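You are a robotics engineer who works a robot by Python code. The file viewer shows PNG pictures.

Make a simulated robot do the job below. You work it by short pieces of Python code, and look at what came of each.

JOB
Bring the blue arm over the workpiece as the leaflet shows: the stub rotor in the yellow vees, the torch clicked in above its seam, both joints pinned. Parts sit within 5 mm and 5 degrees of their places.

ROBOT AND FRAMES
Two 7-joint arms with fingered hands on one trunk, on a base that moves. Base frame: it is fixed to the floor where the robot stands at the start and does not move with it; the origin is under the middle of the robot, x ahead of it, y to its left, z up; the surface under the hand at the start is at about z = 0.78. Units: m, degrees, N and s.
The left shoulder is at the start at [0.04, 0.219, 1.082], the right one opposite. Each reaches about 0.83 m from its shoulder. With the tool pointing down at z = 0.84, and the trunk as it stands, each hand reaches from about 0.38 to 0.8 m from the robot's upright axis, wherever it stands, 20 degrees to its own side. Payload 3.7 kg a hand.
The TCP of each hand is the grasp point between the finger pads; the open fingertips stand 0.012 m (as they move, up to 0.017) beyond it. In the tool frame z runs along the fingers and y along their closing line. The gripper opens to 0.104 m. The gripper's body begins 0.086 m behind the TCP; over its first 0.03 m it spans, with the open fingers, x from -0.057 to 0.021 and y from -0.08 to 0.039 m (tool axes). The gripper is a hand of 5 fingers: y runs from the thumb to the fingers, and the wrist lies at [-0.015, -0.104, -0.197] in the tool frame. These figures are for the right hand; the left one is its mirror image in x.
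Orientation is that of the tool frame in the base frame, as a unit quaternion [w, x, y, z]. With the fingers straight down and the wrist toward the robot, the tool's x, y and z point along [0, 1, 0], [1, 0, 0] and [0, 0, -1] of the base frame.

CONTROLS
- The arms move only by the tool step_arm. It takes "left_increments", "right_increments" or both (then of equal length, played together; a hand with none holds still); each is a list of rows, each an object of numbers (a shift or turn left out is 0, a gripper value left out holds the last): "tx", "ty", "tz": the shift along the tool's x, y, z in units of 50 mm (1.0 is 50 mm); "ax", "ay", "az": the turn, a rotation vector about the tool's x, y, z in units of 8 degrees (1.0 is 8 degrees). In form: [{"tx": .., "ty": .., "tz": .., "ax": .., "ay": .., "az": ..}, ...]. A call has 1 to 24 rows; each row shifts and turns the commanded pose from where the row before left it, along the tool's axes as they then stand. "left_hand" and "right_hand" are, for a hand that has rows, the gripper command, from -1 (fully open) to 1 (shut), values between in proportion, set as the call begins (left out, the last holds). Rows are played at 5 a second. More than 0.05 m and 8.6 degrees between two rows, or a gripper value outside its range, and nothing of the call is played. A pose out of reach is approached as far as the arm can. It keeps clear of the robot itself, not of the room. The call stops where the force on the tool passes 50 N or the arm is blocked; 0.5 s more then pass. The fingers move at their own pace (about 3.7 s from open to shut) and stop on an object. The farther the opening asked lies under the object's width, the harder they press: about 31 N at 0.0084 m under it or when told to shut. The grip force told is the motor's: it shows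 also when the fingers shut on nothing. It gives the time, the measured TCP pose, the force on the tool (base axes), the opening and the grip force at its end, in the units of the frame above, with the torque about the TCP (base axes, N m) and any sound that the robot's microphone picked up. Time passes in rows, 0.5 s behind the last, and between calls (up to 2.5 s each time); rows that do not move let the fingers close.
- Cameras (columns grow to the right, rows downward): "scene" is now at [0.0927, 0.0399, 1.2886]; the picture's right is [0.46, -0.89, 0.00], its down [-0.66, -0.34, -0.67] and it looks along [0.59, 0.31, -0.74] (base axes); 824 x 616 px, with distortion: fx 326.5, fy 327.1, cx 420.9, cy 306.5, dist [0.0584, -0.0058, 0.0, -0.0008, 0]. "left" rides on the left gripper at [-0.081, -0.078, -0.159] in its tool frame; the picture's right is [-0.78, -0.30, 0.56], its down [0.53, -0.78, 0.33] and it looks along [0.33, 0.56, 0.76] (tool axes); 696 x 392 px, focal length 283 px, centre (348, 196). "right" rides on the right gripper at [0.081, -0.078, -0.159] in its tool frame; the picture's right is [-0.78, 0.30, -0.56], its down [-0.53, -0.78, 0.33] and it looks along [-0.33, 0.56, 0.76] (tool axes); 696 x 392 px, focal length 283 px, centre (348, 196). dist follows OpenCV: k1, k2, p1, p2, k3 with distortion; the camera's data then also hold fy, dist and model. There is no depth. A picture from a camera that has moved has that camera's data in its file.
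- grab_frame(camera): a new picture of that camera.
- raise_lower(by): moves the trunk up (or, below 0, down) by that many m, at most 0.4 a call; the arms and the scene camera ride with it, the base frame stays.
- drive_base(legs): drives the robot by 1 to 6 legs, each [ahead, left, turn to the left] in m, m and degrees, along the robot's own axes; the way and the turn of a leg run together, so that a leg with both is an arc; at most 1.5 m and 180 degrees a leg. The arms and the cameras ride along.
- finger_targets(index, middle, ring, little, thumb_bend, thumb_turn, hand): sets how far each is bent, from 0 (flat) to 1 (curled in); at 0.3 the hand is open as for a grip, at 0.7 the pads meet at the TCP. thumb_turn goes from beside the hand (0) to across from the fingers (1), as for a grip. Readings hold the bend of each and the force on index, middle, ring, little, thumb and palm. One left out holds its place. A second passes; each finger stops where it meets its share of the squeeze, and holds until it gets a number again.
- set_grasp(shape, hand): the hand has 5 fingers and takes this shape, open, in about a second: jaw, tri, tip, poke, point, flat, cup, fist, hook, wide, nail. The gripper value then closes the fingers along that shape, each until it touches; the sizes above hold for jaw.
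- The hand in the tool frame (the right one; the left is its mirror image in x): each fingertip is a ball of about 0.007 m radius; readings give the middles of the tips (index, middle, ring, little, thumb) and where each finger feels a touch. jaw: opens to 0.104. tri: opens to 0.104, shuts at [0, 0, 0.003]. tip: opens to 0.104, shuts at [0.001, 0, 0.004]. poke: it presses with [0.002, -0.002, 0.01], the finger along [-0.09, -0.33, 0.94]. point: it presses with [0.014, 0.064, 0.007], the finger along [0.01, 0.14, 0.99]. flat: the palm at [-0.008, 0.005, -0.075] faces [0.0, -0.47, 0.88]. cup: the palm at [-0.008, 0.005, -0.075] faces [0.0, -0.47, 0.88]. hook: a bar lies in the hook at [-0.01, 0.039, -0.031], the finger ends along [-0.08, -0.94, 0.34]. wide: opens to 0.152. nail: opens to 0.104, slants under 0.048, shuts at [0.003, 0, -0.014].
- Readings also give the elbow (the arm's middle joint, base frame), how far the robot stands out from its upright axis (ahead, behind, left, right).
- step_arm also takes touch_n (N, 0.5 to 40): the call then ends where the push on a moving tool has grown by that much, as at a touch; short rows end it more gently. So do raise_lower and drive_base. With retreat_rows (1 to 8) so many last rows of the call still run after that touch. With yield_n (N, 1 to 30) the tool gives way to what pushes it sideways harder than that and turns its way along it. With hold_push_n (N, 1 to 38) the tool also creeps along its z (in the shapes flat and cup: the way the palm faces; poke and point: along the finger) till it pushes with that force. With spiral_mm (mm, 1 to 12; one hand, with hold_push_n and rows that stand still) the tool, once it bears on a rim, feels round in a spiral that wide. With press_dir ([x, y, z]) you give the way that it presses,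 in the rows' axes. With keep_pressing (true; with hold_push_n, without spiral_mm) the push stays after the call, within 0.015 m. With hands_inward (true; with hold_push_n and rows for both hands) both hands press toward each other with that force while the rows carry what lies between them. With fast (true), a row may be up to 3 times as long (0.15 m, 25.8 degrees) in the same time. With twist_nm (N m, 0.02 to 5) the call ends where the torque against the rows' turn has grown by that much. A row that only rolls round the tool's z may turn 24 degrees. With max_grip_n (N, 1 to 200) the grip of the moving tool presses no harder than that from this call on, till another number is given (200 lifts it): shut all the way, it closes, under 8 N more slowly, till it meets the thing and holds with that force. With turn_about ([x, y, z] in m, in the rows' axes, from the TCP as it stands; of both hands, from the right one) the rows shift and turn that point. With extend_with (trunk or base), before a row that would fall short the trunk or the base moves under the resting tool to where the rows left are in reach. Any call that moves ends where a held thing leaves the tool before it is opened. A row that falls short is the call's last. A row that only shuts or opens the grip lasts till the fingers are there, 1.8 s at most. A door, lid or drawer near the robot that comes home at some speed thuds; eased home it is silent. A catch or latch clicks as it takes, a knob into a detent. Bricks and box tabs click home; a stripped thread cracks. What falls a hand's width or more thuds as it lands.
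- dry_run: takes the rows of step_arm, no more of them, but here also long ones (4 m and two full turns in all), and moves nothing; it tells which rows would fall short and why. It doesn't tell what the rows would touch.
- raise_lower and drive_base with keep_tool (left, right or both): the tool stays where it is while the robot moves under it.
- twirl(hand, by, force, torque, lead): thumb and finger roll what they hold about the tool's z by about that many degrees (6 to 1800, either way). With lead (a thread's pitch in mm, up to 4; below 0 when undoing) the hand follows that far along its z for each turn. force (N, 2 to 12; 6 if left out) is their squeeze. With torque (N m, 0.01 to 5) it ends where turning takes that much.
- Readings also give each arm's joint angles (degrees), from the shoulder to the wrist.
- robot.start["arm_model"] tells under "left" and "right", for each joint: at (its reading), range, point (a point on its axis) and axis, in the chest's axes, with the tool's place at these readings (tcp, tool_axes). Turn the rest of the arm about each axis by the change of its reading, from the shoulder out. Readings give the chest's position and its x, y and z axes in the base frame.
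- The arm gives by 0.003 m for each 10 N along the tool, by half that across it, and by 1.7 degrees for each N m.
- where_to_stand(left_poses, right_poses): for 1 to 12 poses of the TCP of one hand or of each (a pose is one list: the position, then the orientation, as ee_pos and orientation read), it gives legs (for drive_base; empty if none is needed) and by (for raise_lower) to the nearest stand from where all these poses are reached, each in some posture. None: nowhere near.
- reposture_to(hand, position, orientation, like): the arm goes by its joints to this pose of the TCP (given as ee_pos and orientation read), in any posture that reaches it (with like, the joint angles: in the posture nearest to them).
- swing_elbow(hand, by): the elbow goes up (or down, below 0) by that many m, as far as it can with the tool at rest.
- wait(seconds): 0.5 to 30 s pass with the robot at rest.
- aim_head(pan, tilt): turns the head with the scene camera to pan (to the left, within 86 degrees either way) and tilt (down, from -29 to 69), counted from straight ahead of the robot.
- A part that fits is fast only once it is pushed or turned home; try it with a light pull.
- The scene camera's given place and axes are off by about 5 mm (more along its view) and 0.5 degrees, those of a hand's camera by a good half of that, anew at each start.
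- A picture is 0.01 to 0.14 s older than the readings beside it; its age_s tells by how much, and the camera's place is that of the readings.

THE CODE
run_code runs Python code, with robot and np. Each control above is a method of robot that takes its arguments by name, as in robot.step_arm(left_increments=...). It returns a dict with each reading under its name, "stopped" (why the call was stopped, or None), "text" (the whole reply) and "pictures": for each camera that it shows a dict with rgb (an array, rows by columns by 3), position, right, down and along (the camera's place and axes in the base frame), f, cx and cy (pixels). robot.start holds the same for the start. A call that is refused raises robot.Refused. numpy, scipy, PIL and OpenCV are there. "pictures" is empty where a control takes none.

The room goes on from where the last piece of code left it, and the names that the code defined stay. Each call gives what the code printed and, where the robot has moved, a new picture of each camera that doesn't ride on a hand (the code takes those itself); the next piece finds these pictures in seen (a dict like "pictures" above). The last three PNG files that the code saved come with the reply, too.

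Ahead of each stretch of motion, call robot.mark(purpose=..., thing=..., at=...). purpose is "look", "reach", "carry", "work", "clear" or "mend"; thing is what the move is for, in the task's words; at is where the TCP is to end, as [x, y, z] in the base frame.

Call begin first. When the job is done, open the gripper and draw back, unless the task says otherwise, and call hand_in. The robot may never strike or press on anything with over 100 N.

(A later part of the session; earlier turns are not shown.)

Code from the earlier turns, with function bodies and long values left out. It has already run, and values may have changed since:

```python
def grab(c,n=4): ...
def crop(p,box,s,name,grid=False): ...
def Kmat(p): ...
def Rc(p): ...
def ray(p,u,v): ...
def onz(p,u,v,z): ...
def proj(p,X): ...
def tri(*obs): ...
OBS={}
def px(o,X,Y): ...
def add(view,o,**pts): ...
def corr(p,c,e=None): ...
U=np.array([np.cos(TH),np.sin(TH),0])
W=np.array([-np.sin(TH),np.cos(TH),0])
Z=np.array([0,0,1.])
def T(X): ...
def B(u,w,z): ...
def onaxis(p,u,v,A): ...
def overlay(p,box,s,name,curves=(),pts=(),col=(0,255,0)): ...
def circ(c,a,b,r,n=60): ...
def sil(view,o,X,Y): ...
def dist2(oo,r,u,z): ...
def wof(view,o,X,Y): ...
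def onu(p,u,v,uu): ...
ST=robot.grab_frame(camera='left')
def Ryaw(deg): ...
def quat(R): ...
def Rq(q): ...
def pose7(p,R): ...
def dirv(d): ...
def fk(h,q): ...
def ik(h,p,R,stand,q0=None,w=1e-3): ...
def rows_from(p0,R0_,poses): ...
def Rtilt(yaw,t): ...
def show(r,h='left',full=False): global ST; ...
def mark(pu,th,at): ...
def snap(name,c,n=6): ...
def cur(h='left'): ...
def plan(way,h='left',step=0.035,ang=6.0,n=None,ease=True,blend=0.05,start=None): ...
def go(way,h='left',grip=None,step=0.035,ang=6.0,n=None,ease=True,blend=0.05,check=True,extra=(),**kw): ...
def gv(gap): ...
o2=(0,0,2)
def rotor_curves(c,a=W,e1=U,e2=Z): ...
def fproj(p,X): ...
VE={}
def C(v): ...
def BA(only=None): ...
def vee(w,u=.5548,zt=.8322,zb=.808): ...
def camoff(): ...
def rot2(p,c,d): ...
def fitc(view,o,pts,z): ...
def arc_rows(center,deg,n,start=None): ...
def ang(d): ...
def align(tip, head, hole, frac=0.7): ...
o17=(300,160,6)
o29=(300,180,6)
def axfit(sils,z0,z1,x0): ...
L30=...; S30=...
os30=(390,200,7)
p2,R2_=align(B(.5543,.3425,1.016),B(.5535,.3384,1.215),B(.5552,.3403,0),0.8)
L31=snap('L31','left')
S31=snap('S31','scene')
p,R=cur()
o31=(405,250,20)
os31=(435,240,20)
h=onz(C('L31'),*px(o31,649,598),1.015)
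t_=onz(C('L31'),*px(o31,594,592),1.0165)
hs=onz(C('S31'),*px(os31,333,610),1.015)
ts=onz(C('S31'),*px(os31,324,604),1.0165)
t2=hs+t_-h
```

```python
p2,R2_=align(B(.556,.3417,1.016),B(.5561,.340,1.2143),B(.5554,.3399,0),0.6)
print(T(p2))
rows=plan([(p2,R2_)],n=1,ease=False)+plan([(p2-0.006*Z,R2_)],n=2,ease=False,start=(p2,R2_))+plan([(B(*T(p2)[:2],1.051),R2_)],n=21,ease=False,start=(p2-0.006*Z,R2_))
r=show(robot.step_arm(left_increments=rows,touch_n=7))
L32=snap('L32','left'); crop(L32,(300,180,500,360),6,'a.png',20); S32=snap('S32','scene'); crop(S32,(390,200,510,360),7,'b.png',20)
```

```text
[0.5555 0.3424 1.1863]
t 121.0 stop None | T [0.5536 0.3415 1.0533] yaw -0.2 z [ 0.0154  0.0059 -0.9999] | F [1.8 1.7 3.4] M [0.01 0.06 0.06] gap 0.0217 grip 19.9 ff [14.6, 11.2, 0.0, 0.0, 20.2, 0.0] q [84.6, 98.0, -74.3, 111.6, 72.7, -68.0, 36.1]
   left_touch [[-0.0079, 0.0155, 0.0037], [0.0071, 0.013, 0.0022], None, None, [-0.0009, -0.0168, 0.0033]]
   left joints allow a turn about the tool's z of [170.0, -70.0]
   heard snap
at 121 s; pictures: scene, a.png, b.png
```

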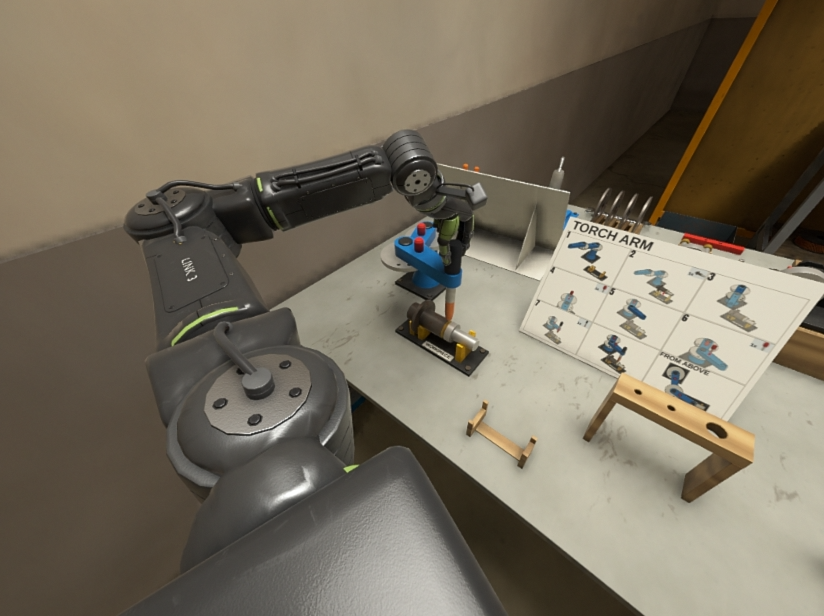

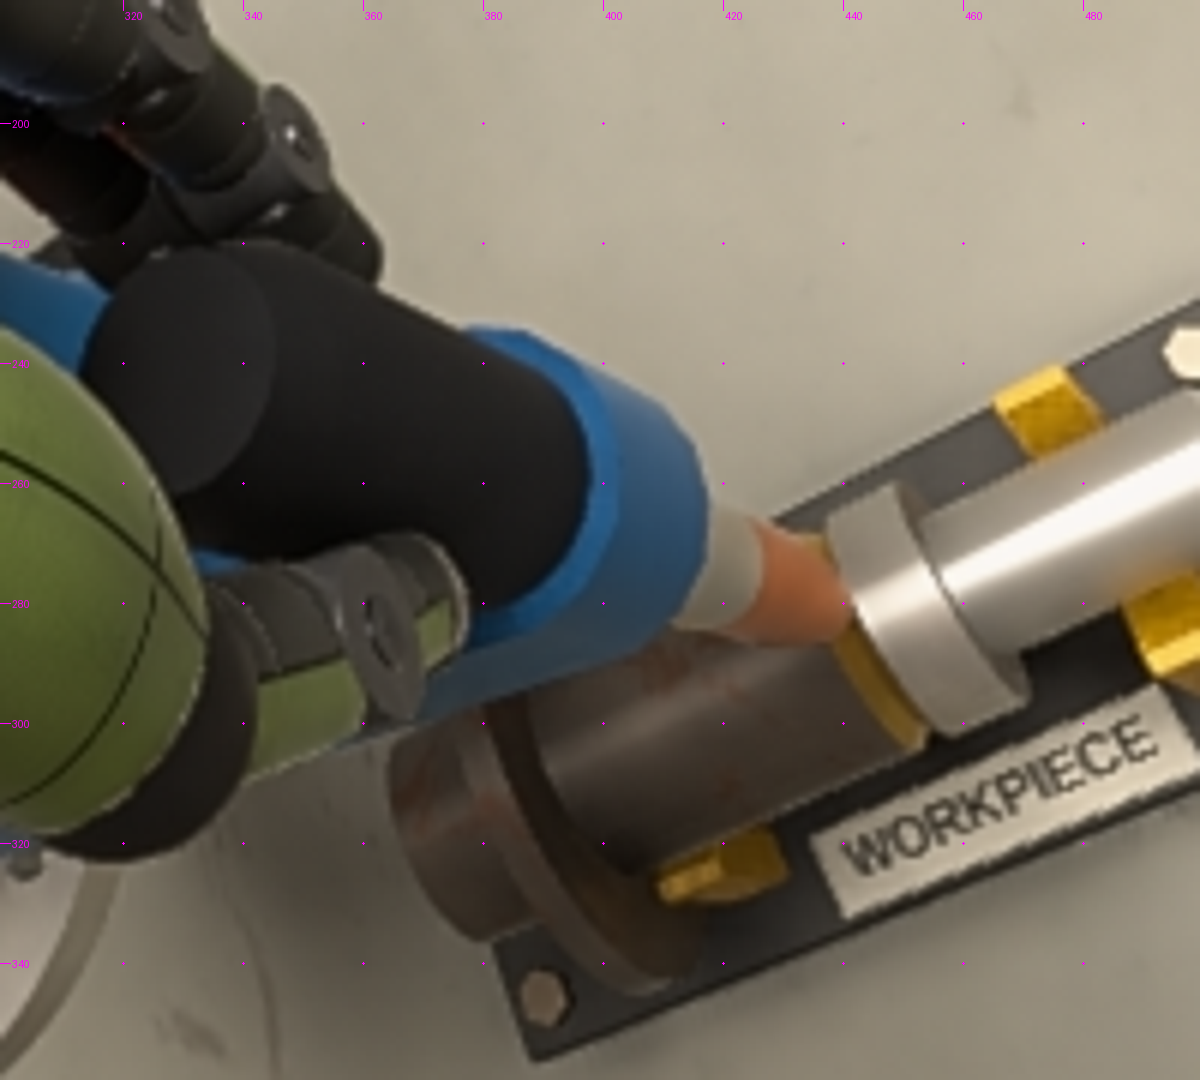

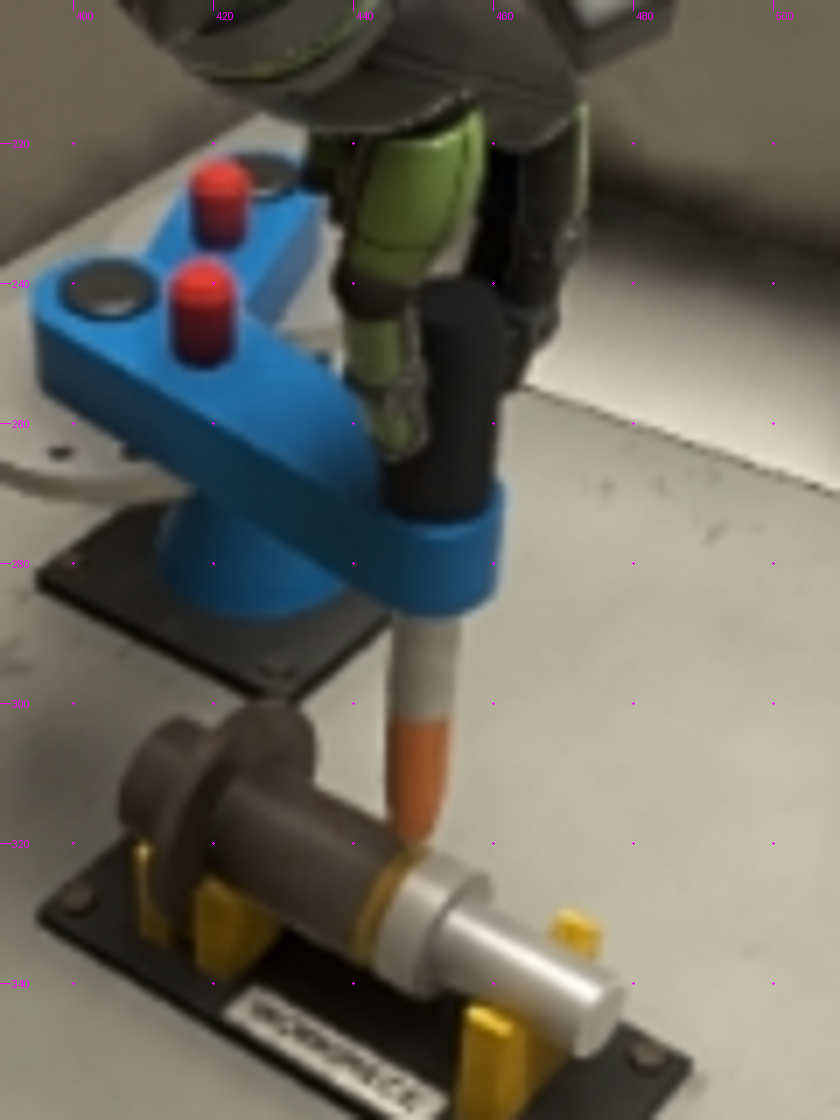

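```python
p,R=cur()
mark('work','torch',p+0.002*Z)
r=go([(p+0.004*Z,R)],n=3,ease=False,check=False,extra=[{},{},{}])
L33=snap('L33','left'); crop(L33,(300,180,500,360),6,'a.png',20); S33=snap('S33','scene'); crop(S33,(390,200,510,360),7,'b.png',20)
```

```text
t 122.3 stop None | T [0.5536 0.3414 1.0538] yaw 0.1 z [ 0.0093  0.0041 -0.9999] | F [ 0.9  2.1 -2.4] M [0.01 0.01 0.06] gap 0.0213 grip 20.2 ff [12.5, 9.8, 0.0, 0.1, 18.5, 0.1] q [84.6, 97.8, -74.0, 111.6, 72.8, -68.6, 36.3]
   left_mean force [-0.1, 2.26, -3.02]
   left_touch [[-0.0073, 0.0156, 0.0036], [0.0074, 0.0141, 0.0044], None, None, [-0.0007, -0.0175, 0.0028]]
   right_mean force [0.23, 0.15, -0.07]
   left joints allow a turn about the tool's z of [160.0, -70.0]
at 122 s; pictures: scene, a.png, b.png
```

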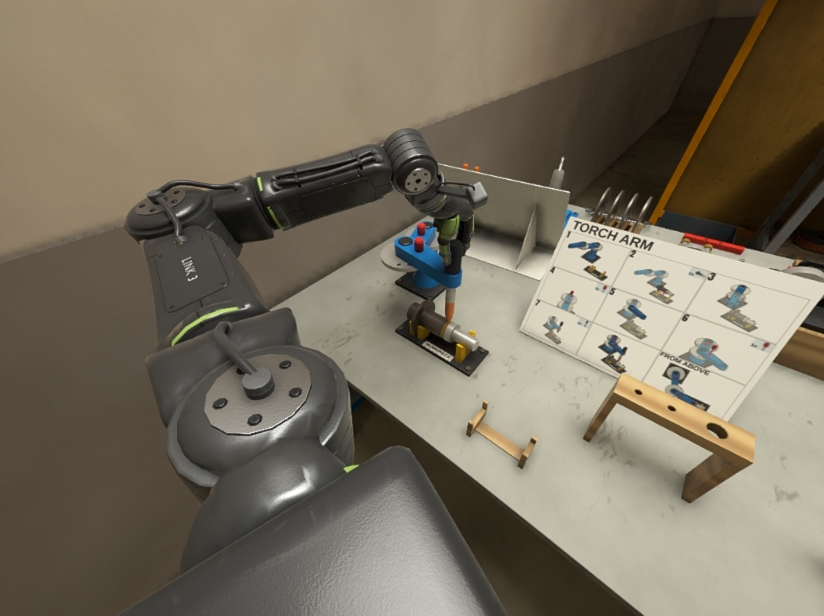

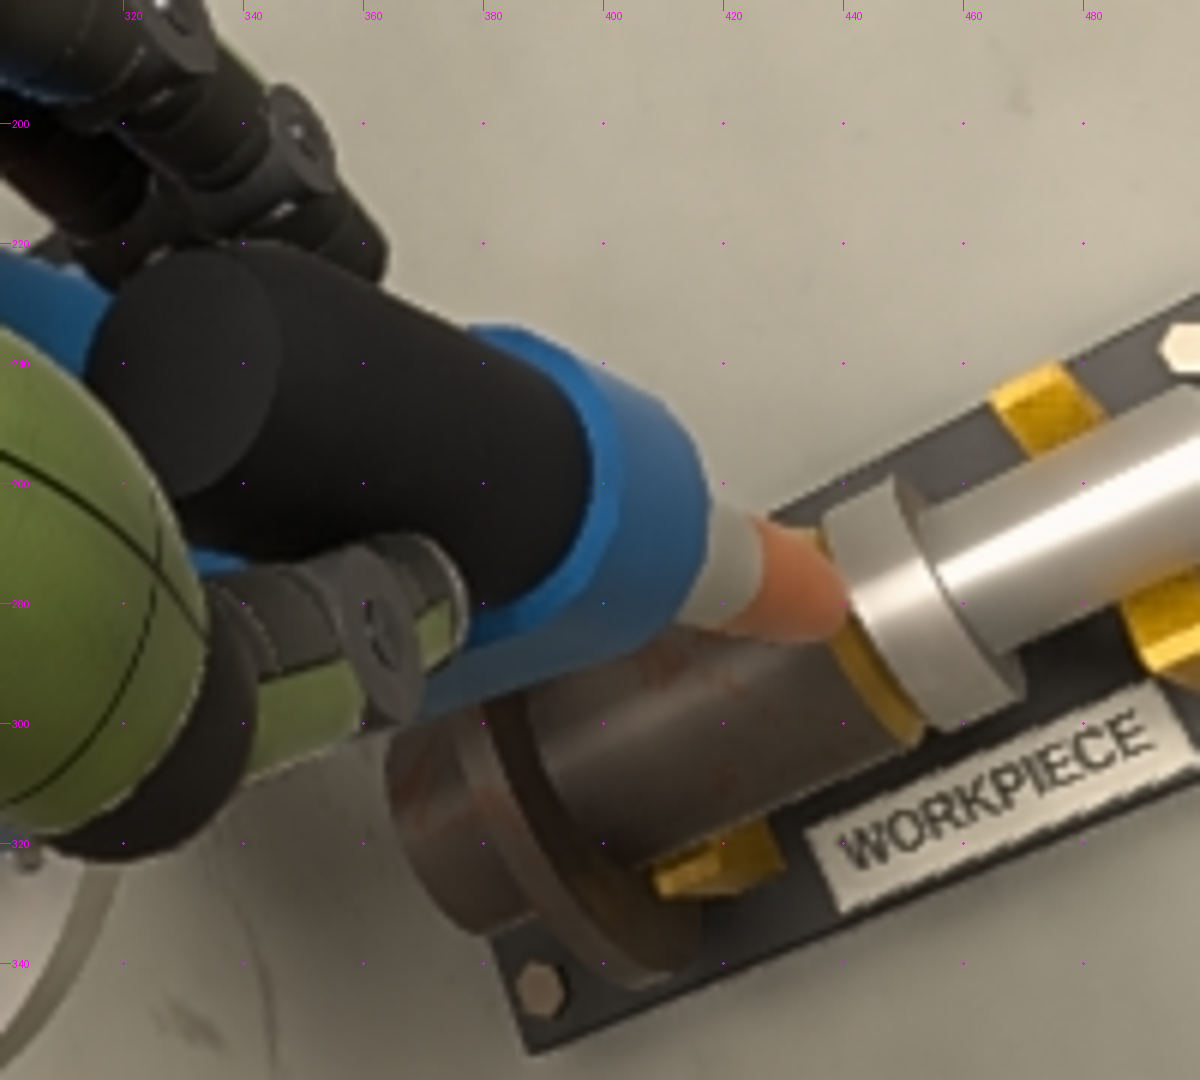

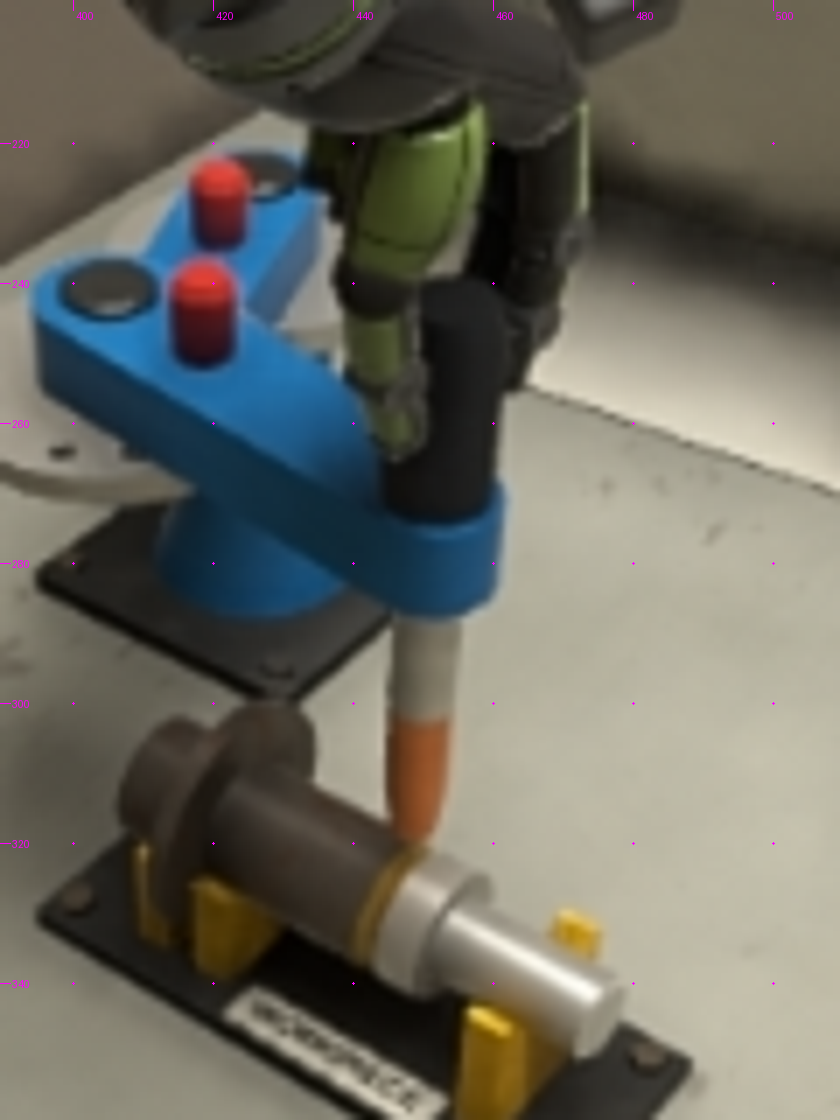

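```python
p,R=cur()
r=go([(p+0.0025*Z+0.002*W,R)],n=2,ease=False,check=False,extra=[{},{},{}])
L34=snap('L34','left'); crop(L34,(300,180,500,360),6,'a.png',20); S34=snap('S34','scene'); crop(S34,(390,200,510,360),7,'b.png',20)
```

```text
t 123.4 stop None | T [0.5548 0.3415 1.0544] yaw -0.0 z [ 0.0093  0.0041 -0.9999] | F [ -1.8  -0.8 -11.6] M [0.   0.01 0.09] gap 0.0212 grip 20.1 ff [11.9, 7.9, 0.0, 0.0, 18.8, 0.0] q [84.6, 98.0, -73.8, 111.6, 73.1, -68.7, 36.0]
   left_mean force [-0.01, -1.92, -10.78]
   left_touch [[-0.0087, 0.015, 0.0049], [0.007, 0.0142, 0.0042], None, None, [-0.0003, -0.0168, 0.0029]]
   right_mean force [-0.27, 0.06, 0.2]
   left joints allow a turn about the tool's z of [120.0, -70.0]
at 123 s; pictures: scene, a.png, b.png
```

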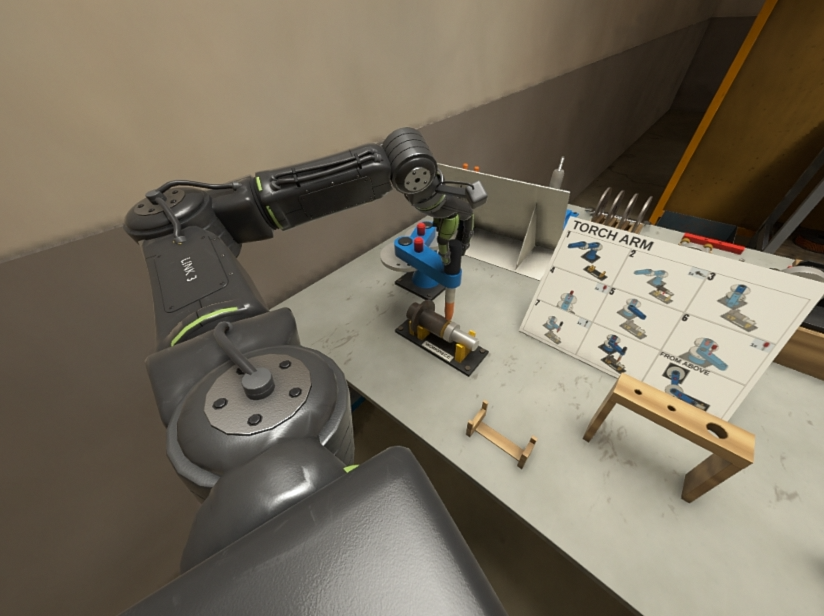

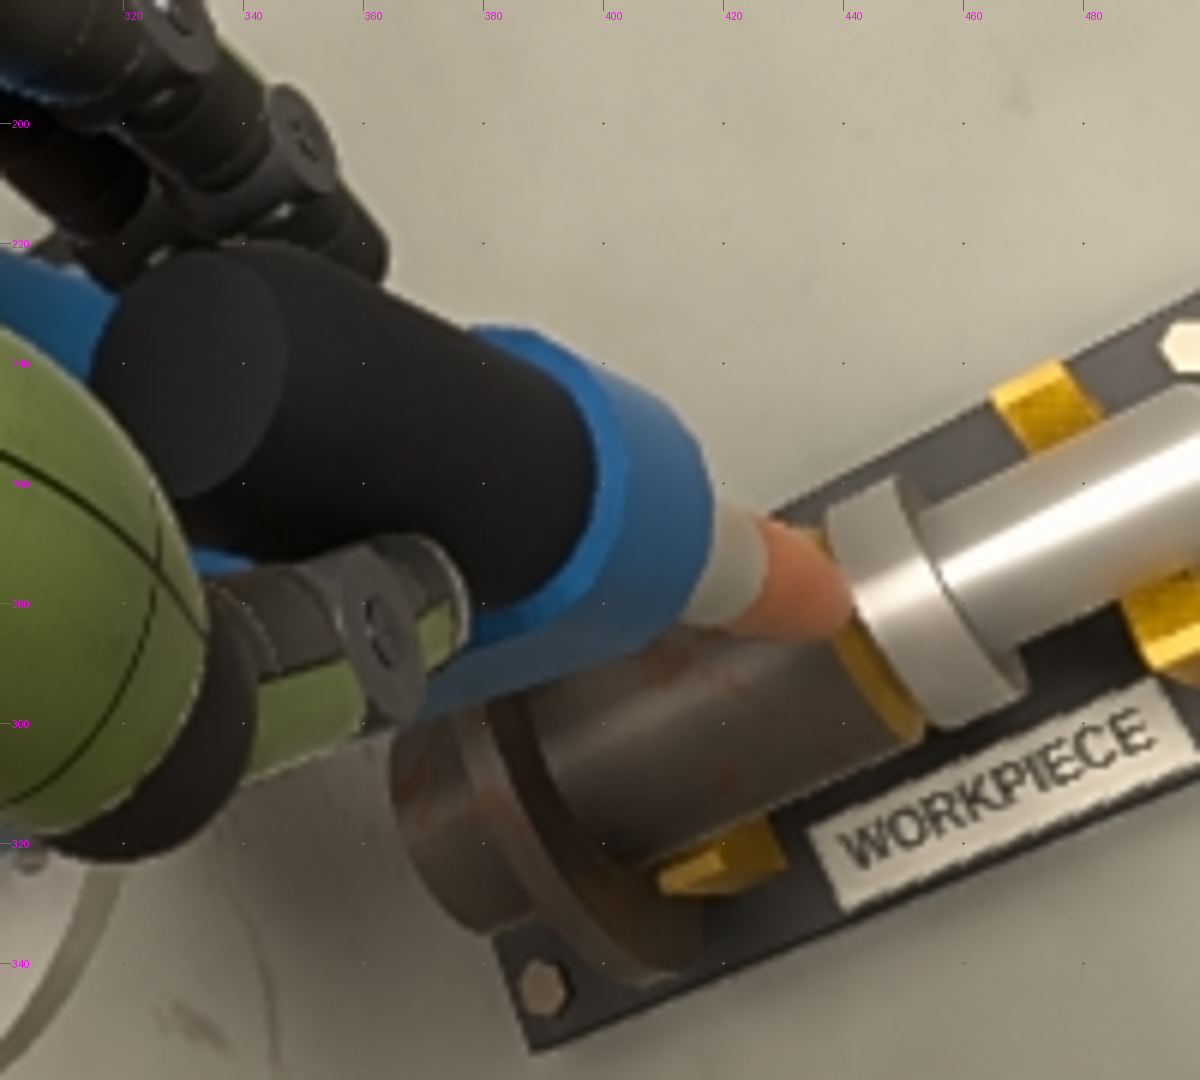

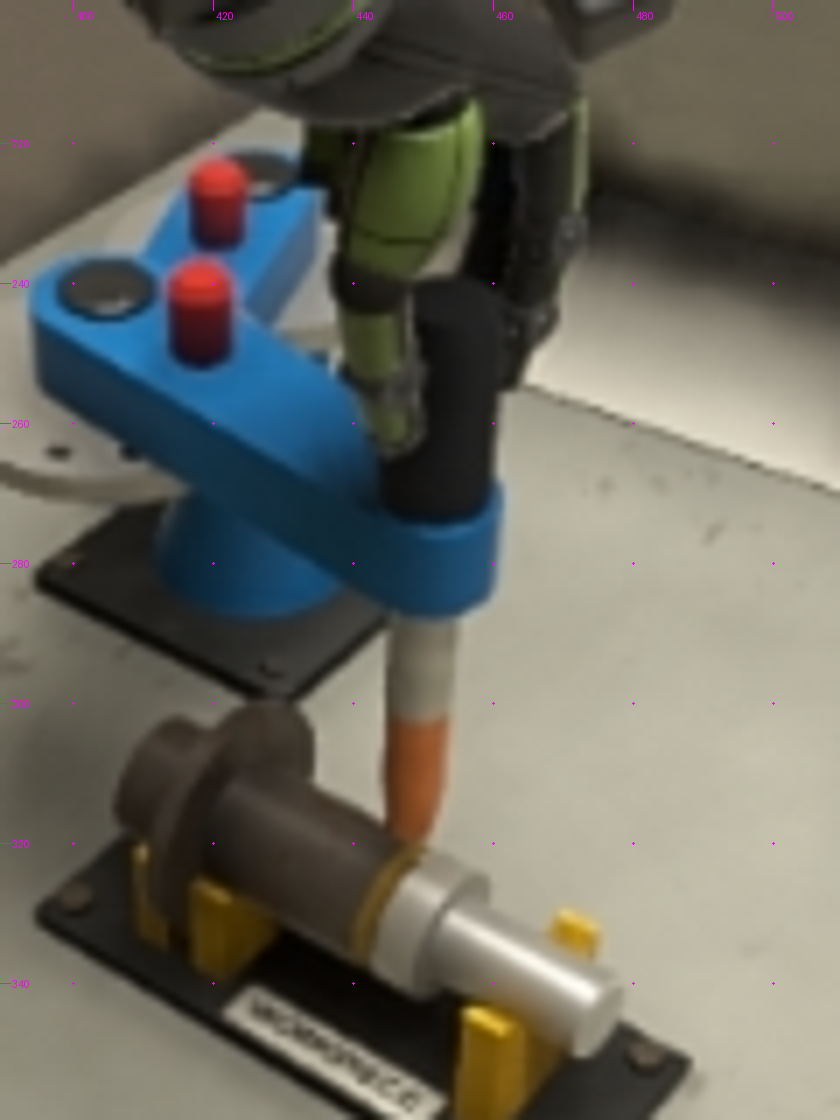

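```python
p,R=cur()
end=B(.47,.33,1.2)
mark('clear','torch',end)
go([(p-0.003*Z,R)],n=2,ease=False,check=False,grip=gv(0.065),extra=[{},{}])
p,R=cur()
go([(p+0.08*Z,R),(end,Ryaw(0))],step=0.028,blend=.025,grip=-1)
L35=snap('L35','left'); S35=snap('S35','scene',10)
crop(L35,(0,0,696,392),2,'a.png',40); crop(S35,(370,205,500,385),7,'b.png',20)
cv=[circ(B(.6873,.5255,z),U,W,r) for z,r in [(.974,.0105),(1.001,.008)]]+[circ(B(.5723,.4412,z),U,W,r) for z,r in [(1.015,.0105),(1.042,.008)]]+[circ(B(.5546,.3412,z),U,W,r) for z,r in [(1.08,.013),(1.015,.016),(.882,.007)]]+[np.array([B(.5546,.3415,.865),B(.5546,.3415,.882)])]
overlay(C('S35'),(370,205,500,385),7,'c.png',cv)
```

```text
t 125.3 stop None | T [0.557  0.3428 1.052 ] yaw -0.2 z [ 0.0121  0.0036 -0.9999] | F [0.3 0.3 0.6] M [0.02 0.02 0.04] gap 0.0651 grip 0.1 ff [0.0, 0.0, 0.0, 0.1, 0.0, 0.1] q [84.3, 98.0, -74.0, 111.1, 73.0, -68.1, 35.6]
   left_mean force [0.18, -0.08, -0.06]
   right_mean force [-0.12, 0.1, 0.06]
   left joints allow a turn about the tool's z of [160.0, -70.0]
t 127.5 stop None | T [0.4688 0.3297 1.2025] yaw -0.2 z [-0.0023  0.0033 -1.    ] | F [-0.4 -0.7 -0.2] M [-0.01  0.04 -0.03] gap 0.0975 grip 0.2 ff [0.0, 0.1, 0.0, 0.0, 0.0, 0.0] q [96.8, 95.0, -51.0, 115.7, 85.5, -102.7, 35.9]
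   left joints allow a turn about the tool's z of [90.0, -20.0]
at 129 s; pictures: scene, a.png, b.png, c.png
```

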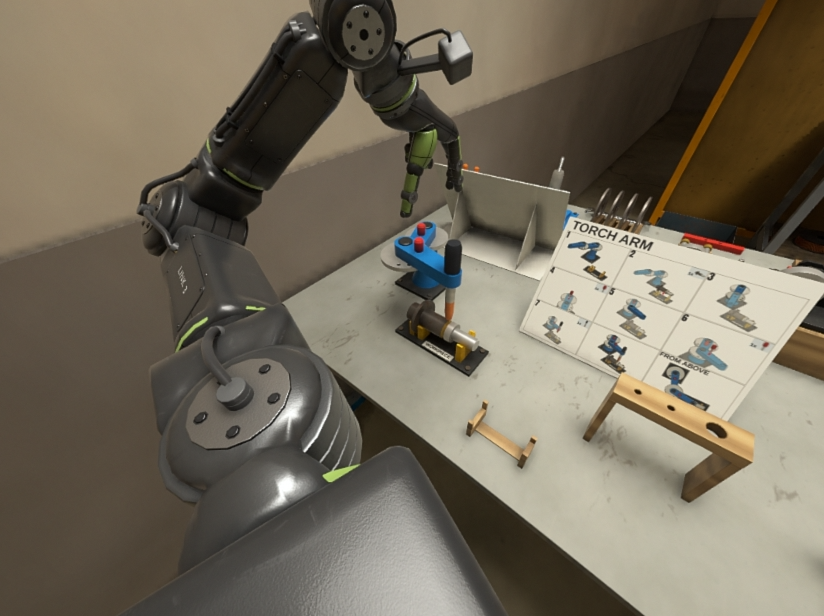

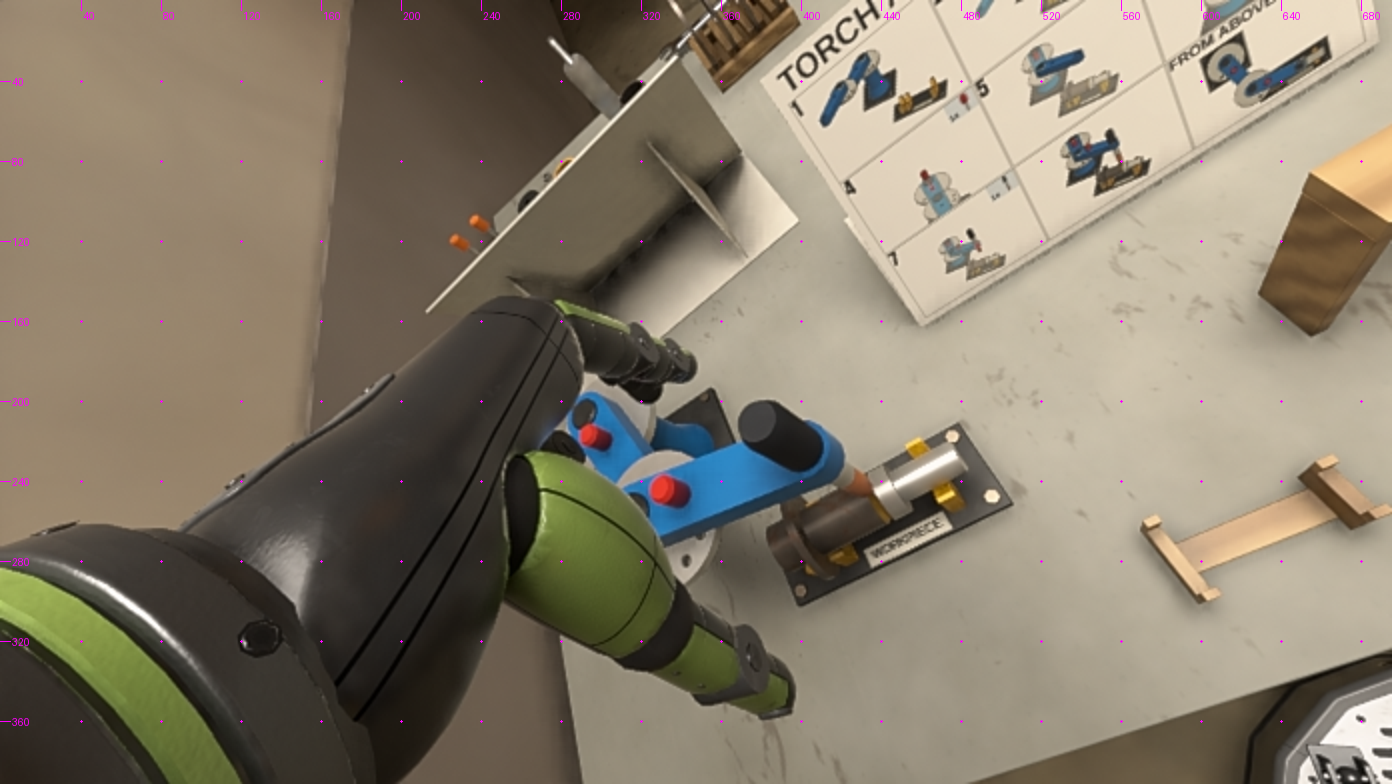

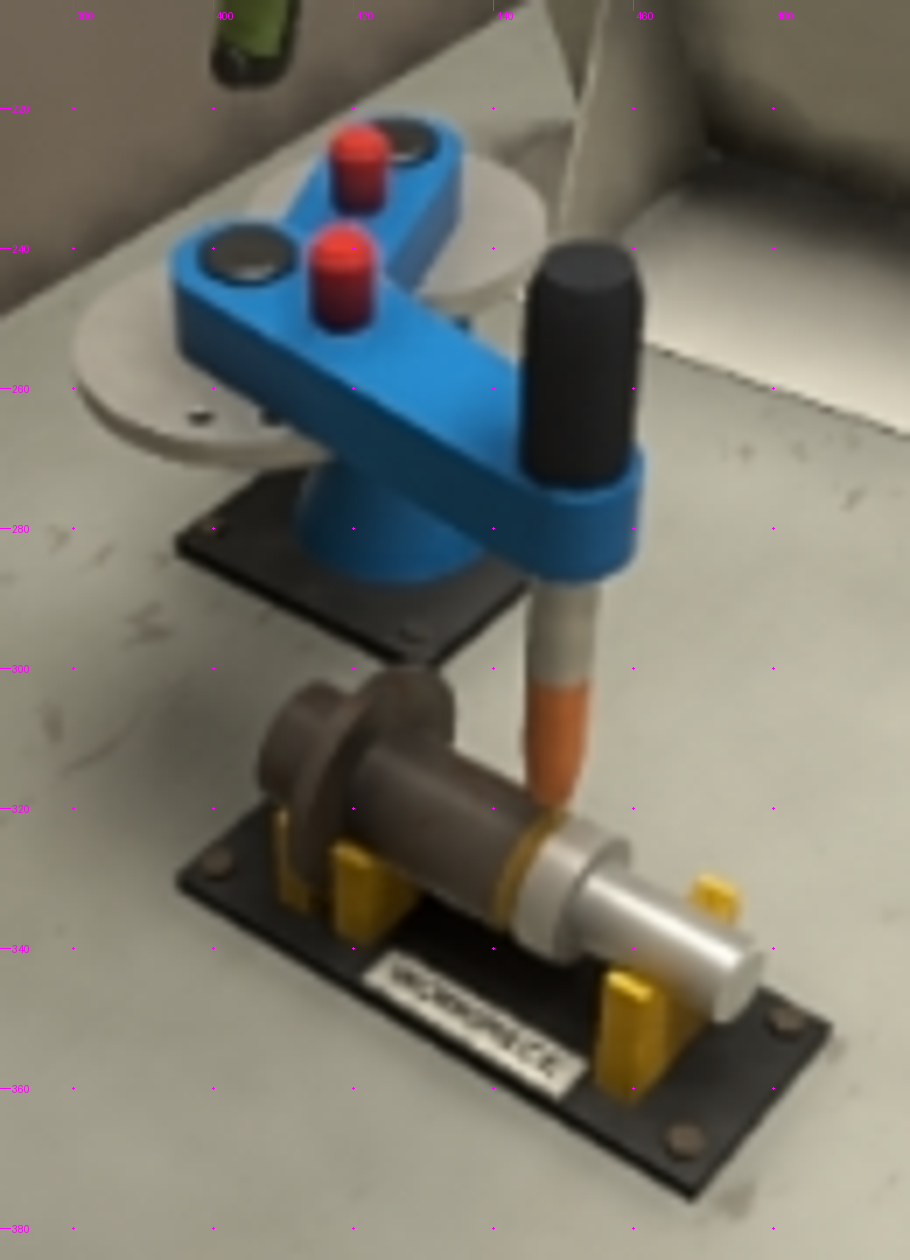

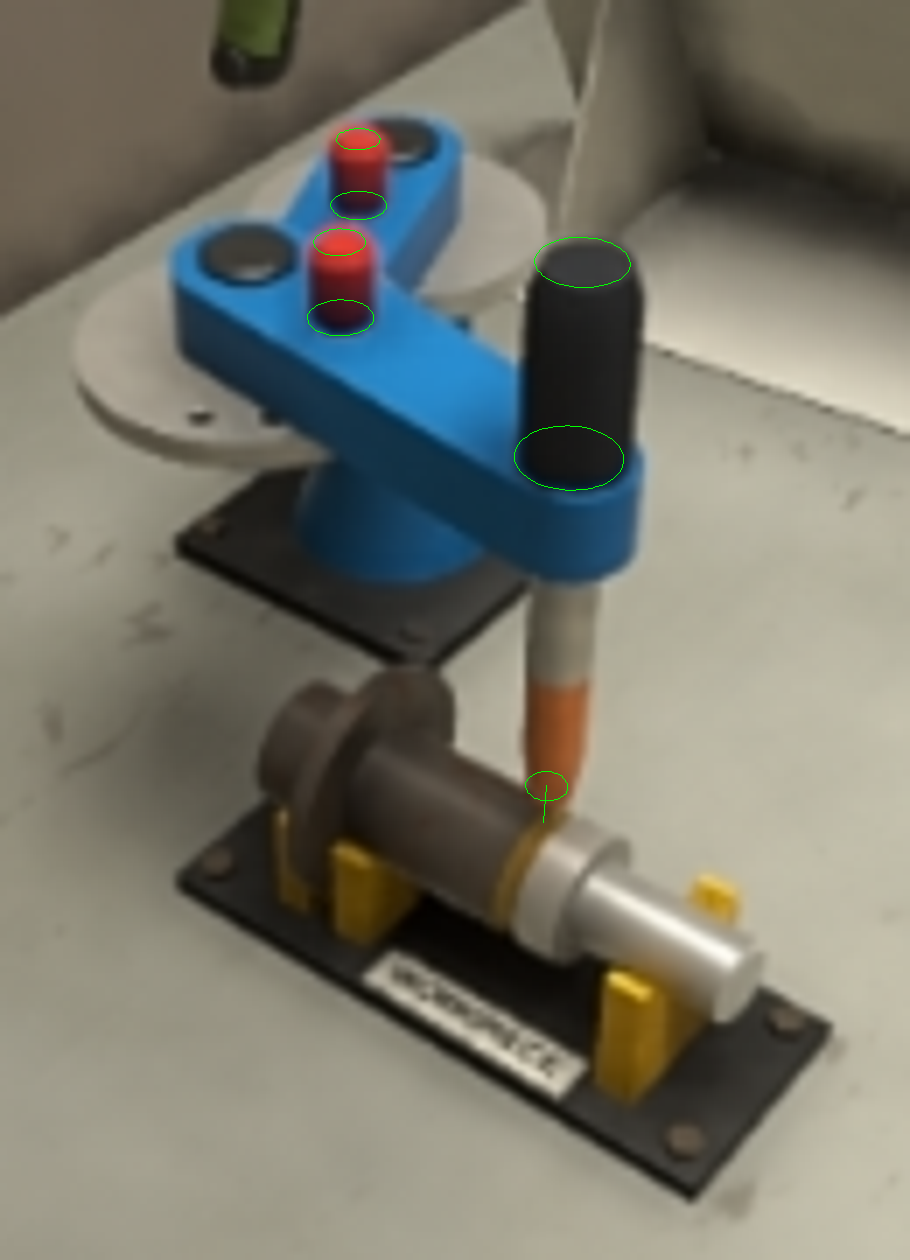

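```python
add('L35',o2,bNR=(992,496),bFR=(952.5,437),bNL=(800.5,591),aFR=(705,398),lBL=(923,326),fT=(765,422),fP1=(589.5,435),fP2=(662,489),cNL=(1210.5,595),cFR=(1327,463))
add('S35',(370,205,7),bNR=(684,1138),bFR=(787,1018),bNL=(217,861),fT=(587,266),fP1=(358,139),fP2=(342,242))
BA(['fT','fP1','fP2','H1','H2b','bNR','bFR','pin1','rFL','torch'])
print('seam',(T(onz(C('L19'),*px(o17,843,538),.8415))+T(onz(C('L19'),*px(o17,1022,745),.8415)))/2)
crop(L35,(270,185,520,315),6,'a.png',20)
```

```text
pin1 [ 0.5491 -0.0316  0.9678] {'S0': 0.2, 'S1': 0.5, 'L0': 0.4, 'R0': 0.1, 'L2': 0.4, 'L12': 0.5}
torch [ 0.5485 -0.1317  1.0059] {'S0': 0.4, 'R0': 0.7, 'L2': 1.2, 'L12': 0.2}
rFL [ 0.5741 -0.0019  0.9409] {'S0': 0.2, 'S1': 0.6, 'L0': 0.1, 'R0': 0.5, 'L2': 0.7, 'L12': 0.3}
bFR [0.5875 0.257  0.7954] {'S0': 0.6, 'S1': 0.1, 'L0': 0.3, 'L2': 0.2, 'S6': 0.5, 'L7': 0.1, 'L8': 0.3, 'L35': 0.3, 'S35': 0.0}
bNR [0.5212 0.2573 0.796 ] {'S0': 0.1, 'S1': 0.2, 'L0': 0.2, 'L2': 0.2, 'L5': 0.1, 'L6': 0.2, 'S6': 0.3, 'L7': 0.1, 'L8': 0.4, 'L17': 0.1, 'L19': 0.3, 'L20': 0.2, 'L35': 0.3, 'S35': 0.1}
H1 [0.6871 0.5255 0.9738] {'L11': 0.2, 'L15': 0.4, 'S15': 0.3}
H2b [0.5723 0.4418 1.015 ] {'S20': 0.2, 'L24': 0.1, 'S24': 0.0}
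fT [0.5486 0.3345 1.084 ] {'L35': 0.2, 'S35': 0.4}
fP1 [0.6789 0.518  1.0069] {'L35': 0.0, 'S35': 0.0}
fP2 [0.5692 0.4374 1.0449] {'L35': 0.1, 'S35': 0.2}
{'scene': array([ 0.0011, -0.0007,  0.0007,  0.002 , -0.0068,  0.0021]), 'left': array([-0.0005, -0.0025, -0.0045, -0.0004,  0.0039, -0.0048]), 'right': array([ 0.0016, -0.0016, -0.0014, -0.0024,  0.0033, -0.0022])}
seam [0.5545 0.3416 0.8415]
at 129 s; pictures: a.png
```

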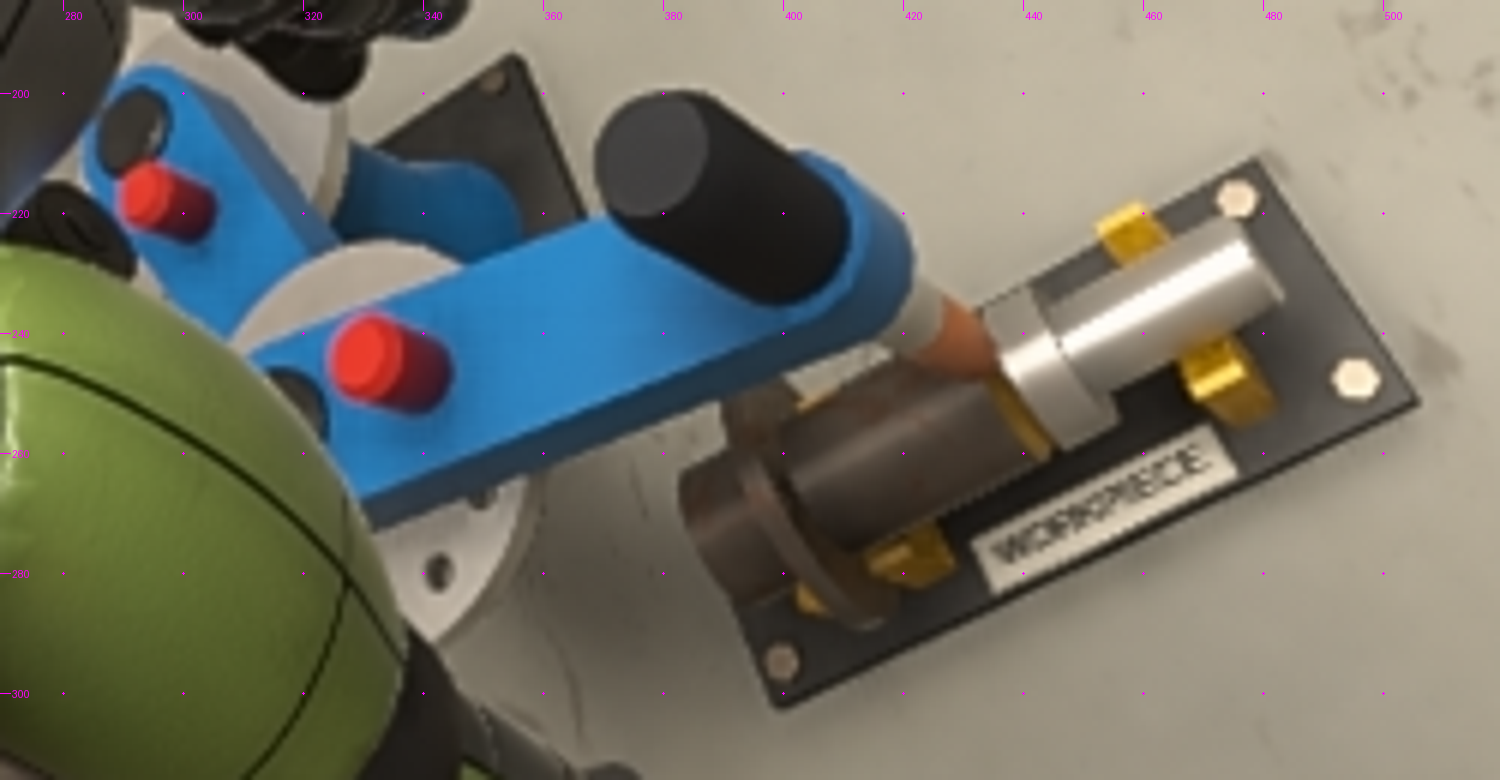

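```python
o35=(270,185,6); os35=(370,205,7)
add('L35',o35,cap1=(130,130),fT=(652,156),fP1=(140,194),fP2=(360,357),aFR=(491,80),bNR=(1356,378),bFR=(1237,199),bNL=(782,663))
add('S35',os35,cap1=(399,139))
BA(['fT','fP1','fP2','cap1','cNL','cFR','lBL','aFR','bNL']); print(VE['L35'],VE['S35'])
for k,z in [('fT',1.080),('fP1',1.001),('fP2',1.042)]:
    print(k,[T(onz(C(v),*OBS[k][v],z)) for v in ('L35','S35')])
print('base',fitc('L35',o35,[(745,293),(775,305),(810,296),(838,268),(851,228),(838,192)],1.015))
overlay(C('L35'),(270,185,520,315),6,'a.png',cv)
```

```text
lBL [0.7134 0.2208 0.784 ] {'S0': 0.4, 'S1': 0.9, 'L0': 0.5, 'R0': 0.3, 'L3': 0.3, 'L2': 1.2, 'L8': 0.5, 'L19': 0.5, 'L20': 0.2, 'L24': 0.6, 'L29': 0.2, 'L35': 0.7}
cFR [0.4383 0.0683 0.8301] {'R0': 0.2, 'L0': 0.0, 'L3': 0.1, 'L2': 0.4, 'L4': 0.2, 'L17': 0.3, 'L35': 0.1}
cNL [0.3929 0.1735 0.8306] {'L0': 0.1, 'S0': 0.1, 'L2': 0.2, 'L5': 0.2, 'L17': 0.2, 'L35': 0.4}
aFR [0.7905 0.4852 0.7964] {'L8': 0.2, 'L7': 0.2, 'L6': 0.1, 'L3': 0.1, 'S2': 0.1, 'S1': 0.2, 'S0': 0.1, 'L24': 0.1, 'L29': 0.2, 'L35': 0.1}
cap1 [0.732  0.5419 0.9771] {'L8': 0.6, 'S2': 0.1, 'S1': 0.2, 'S0': 0.2, 'L9': 0.5, 'L10': 0.4, 'L11': 0.1, 'L15': 0.6, 'S15': 0.1, 'L35': 0.4, 'S35': 0.2}
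bNL [0.5218 0.4631 0.795 ] {'L17': 0.2, 'S0': 0.2, 'S6': 0.2, 'L19': 0.1, 'L18': 0.2, 'L20': 0.1, 'L24': 0.2, 'L29': 0.2, 'L35': 0.1, 'S35': 0.1}
fT [0.5543 0.3399 1.0793] {'L35': 0.0, 'S35': 0.1}
fP1 [0.685  0.5242 1.0023] {'L35': 0.0, 'S35': 0.0}
fP2 [0.5713 0.4401 1.0428] {'L35': 0.1, 'S35': 0.1}
{'scene': array([ 0.0009, -0.0005,  0.0007,  0.0021, -0.0065,  0.0015]), 'left': array([-0.0005, -0.0025, -0.0045, -0.0004,  0.0039, -0.0047]), 'right': array([ 0.0016, -0.0016, -0.0014, -0.0024,  0.0033, -0.0022])}
[ 0.0004 -0.0004 -0.0003  0.0002  0.0023 -0.0009] [-0.      0.     -0.0001 -0.0002 -0.     -0.0009]
fT [array([0.5539, 0.3397, 1.08  ]), array([0.5534, 0.3392, 1.08  ])]
fP1 [array([0.686 , 0.5252, 1.001 ]), array([0.6868, 0.5257, 1.001 ])]
fP2 [array([0.5717, 0.4407, 1.042 ]), array([0.5724, 0.4407, 1.042 ])]
base (array([0.555 , 0.3396, 0.0161]), array([-0.1,  0.2, -0. , -0.3,  0.2, -0.1]))
at 129 s; pictures: a.png
```

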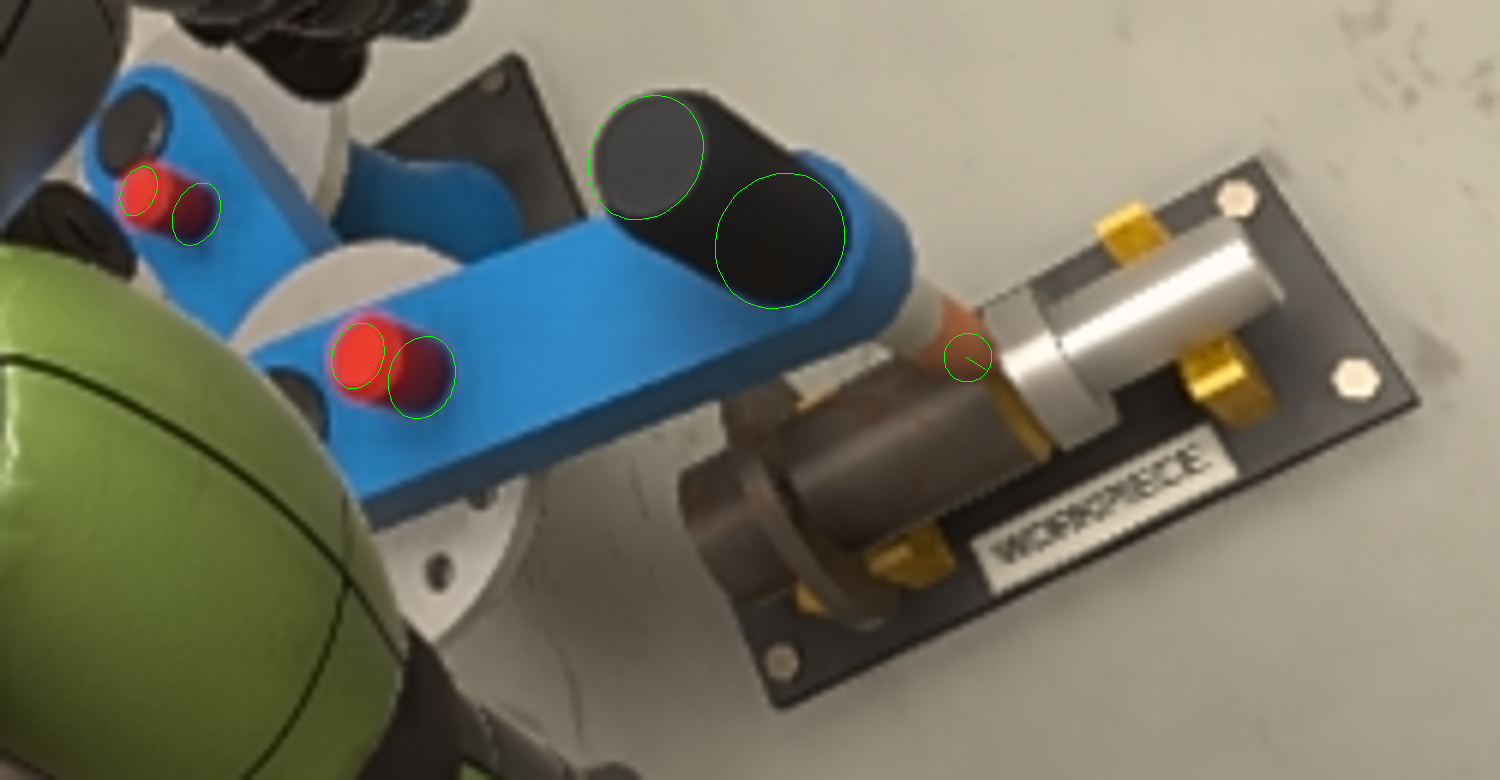

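Request:
hand_in()

```text
Handed in.
```

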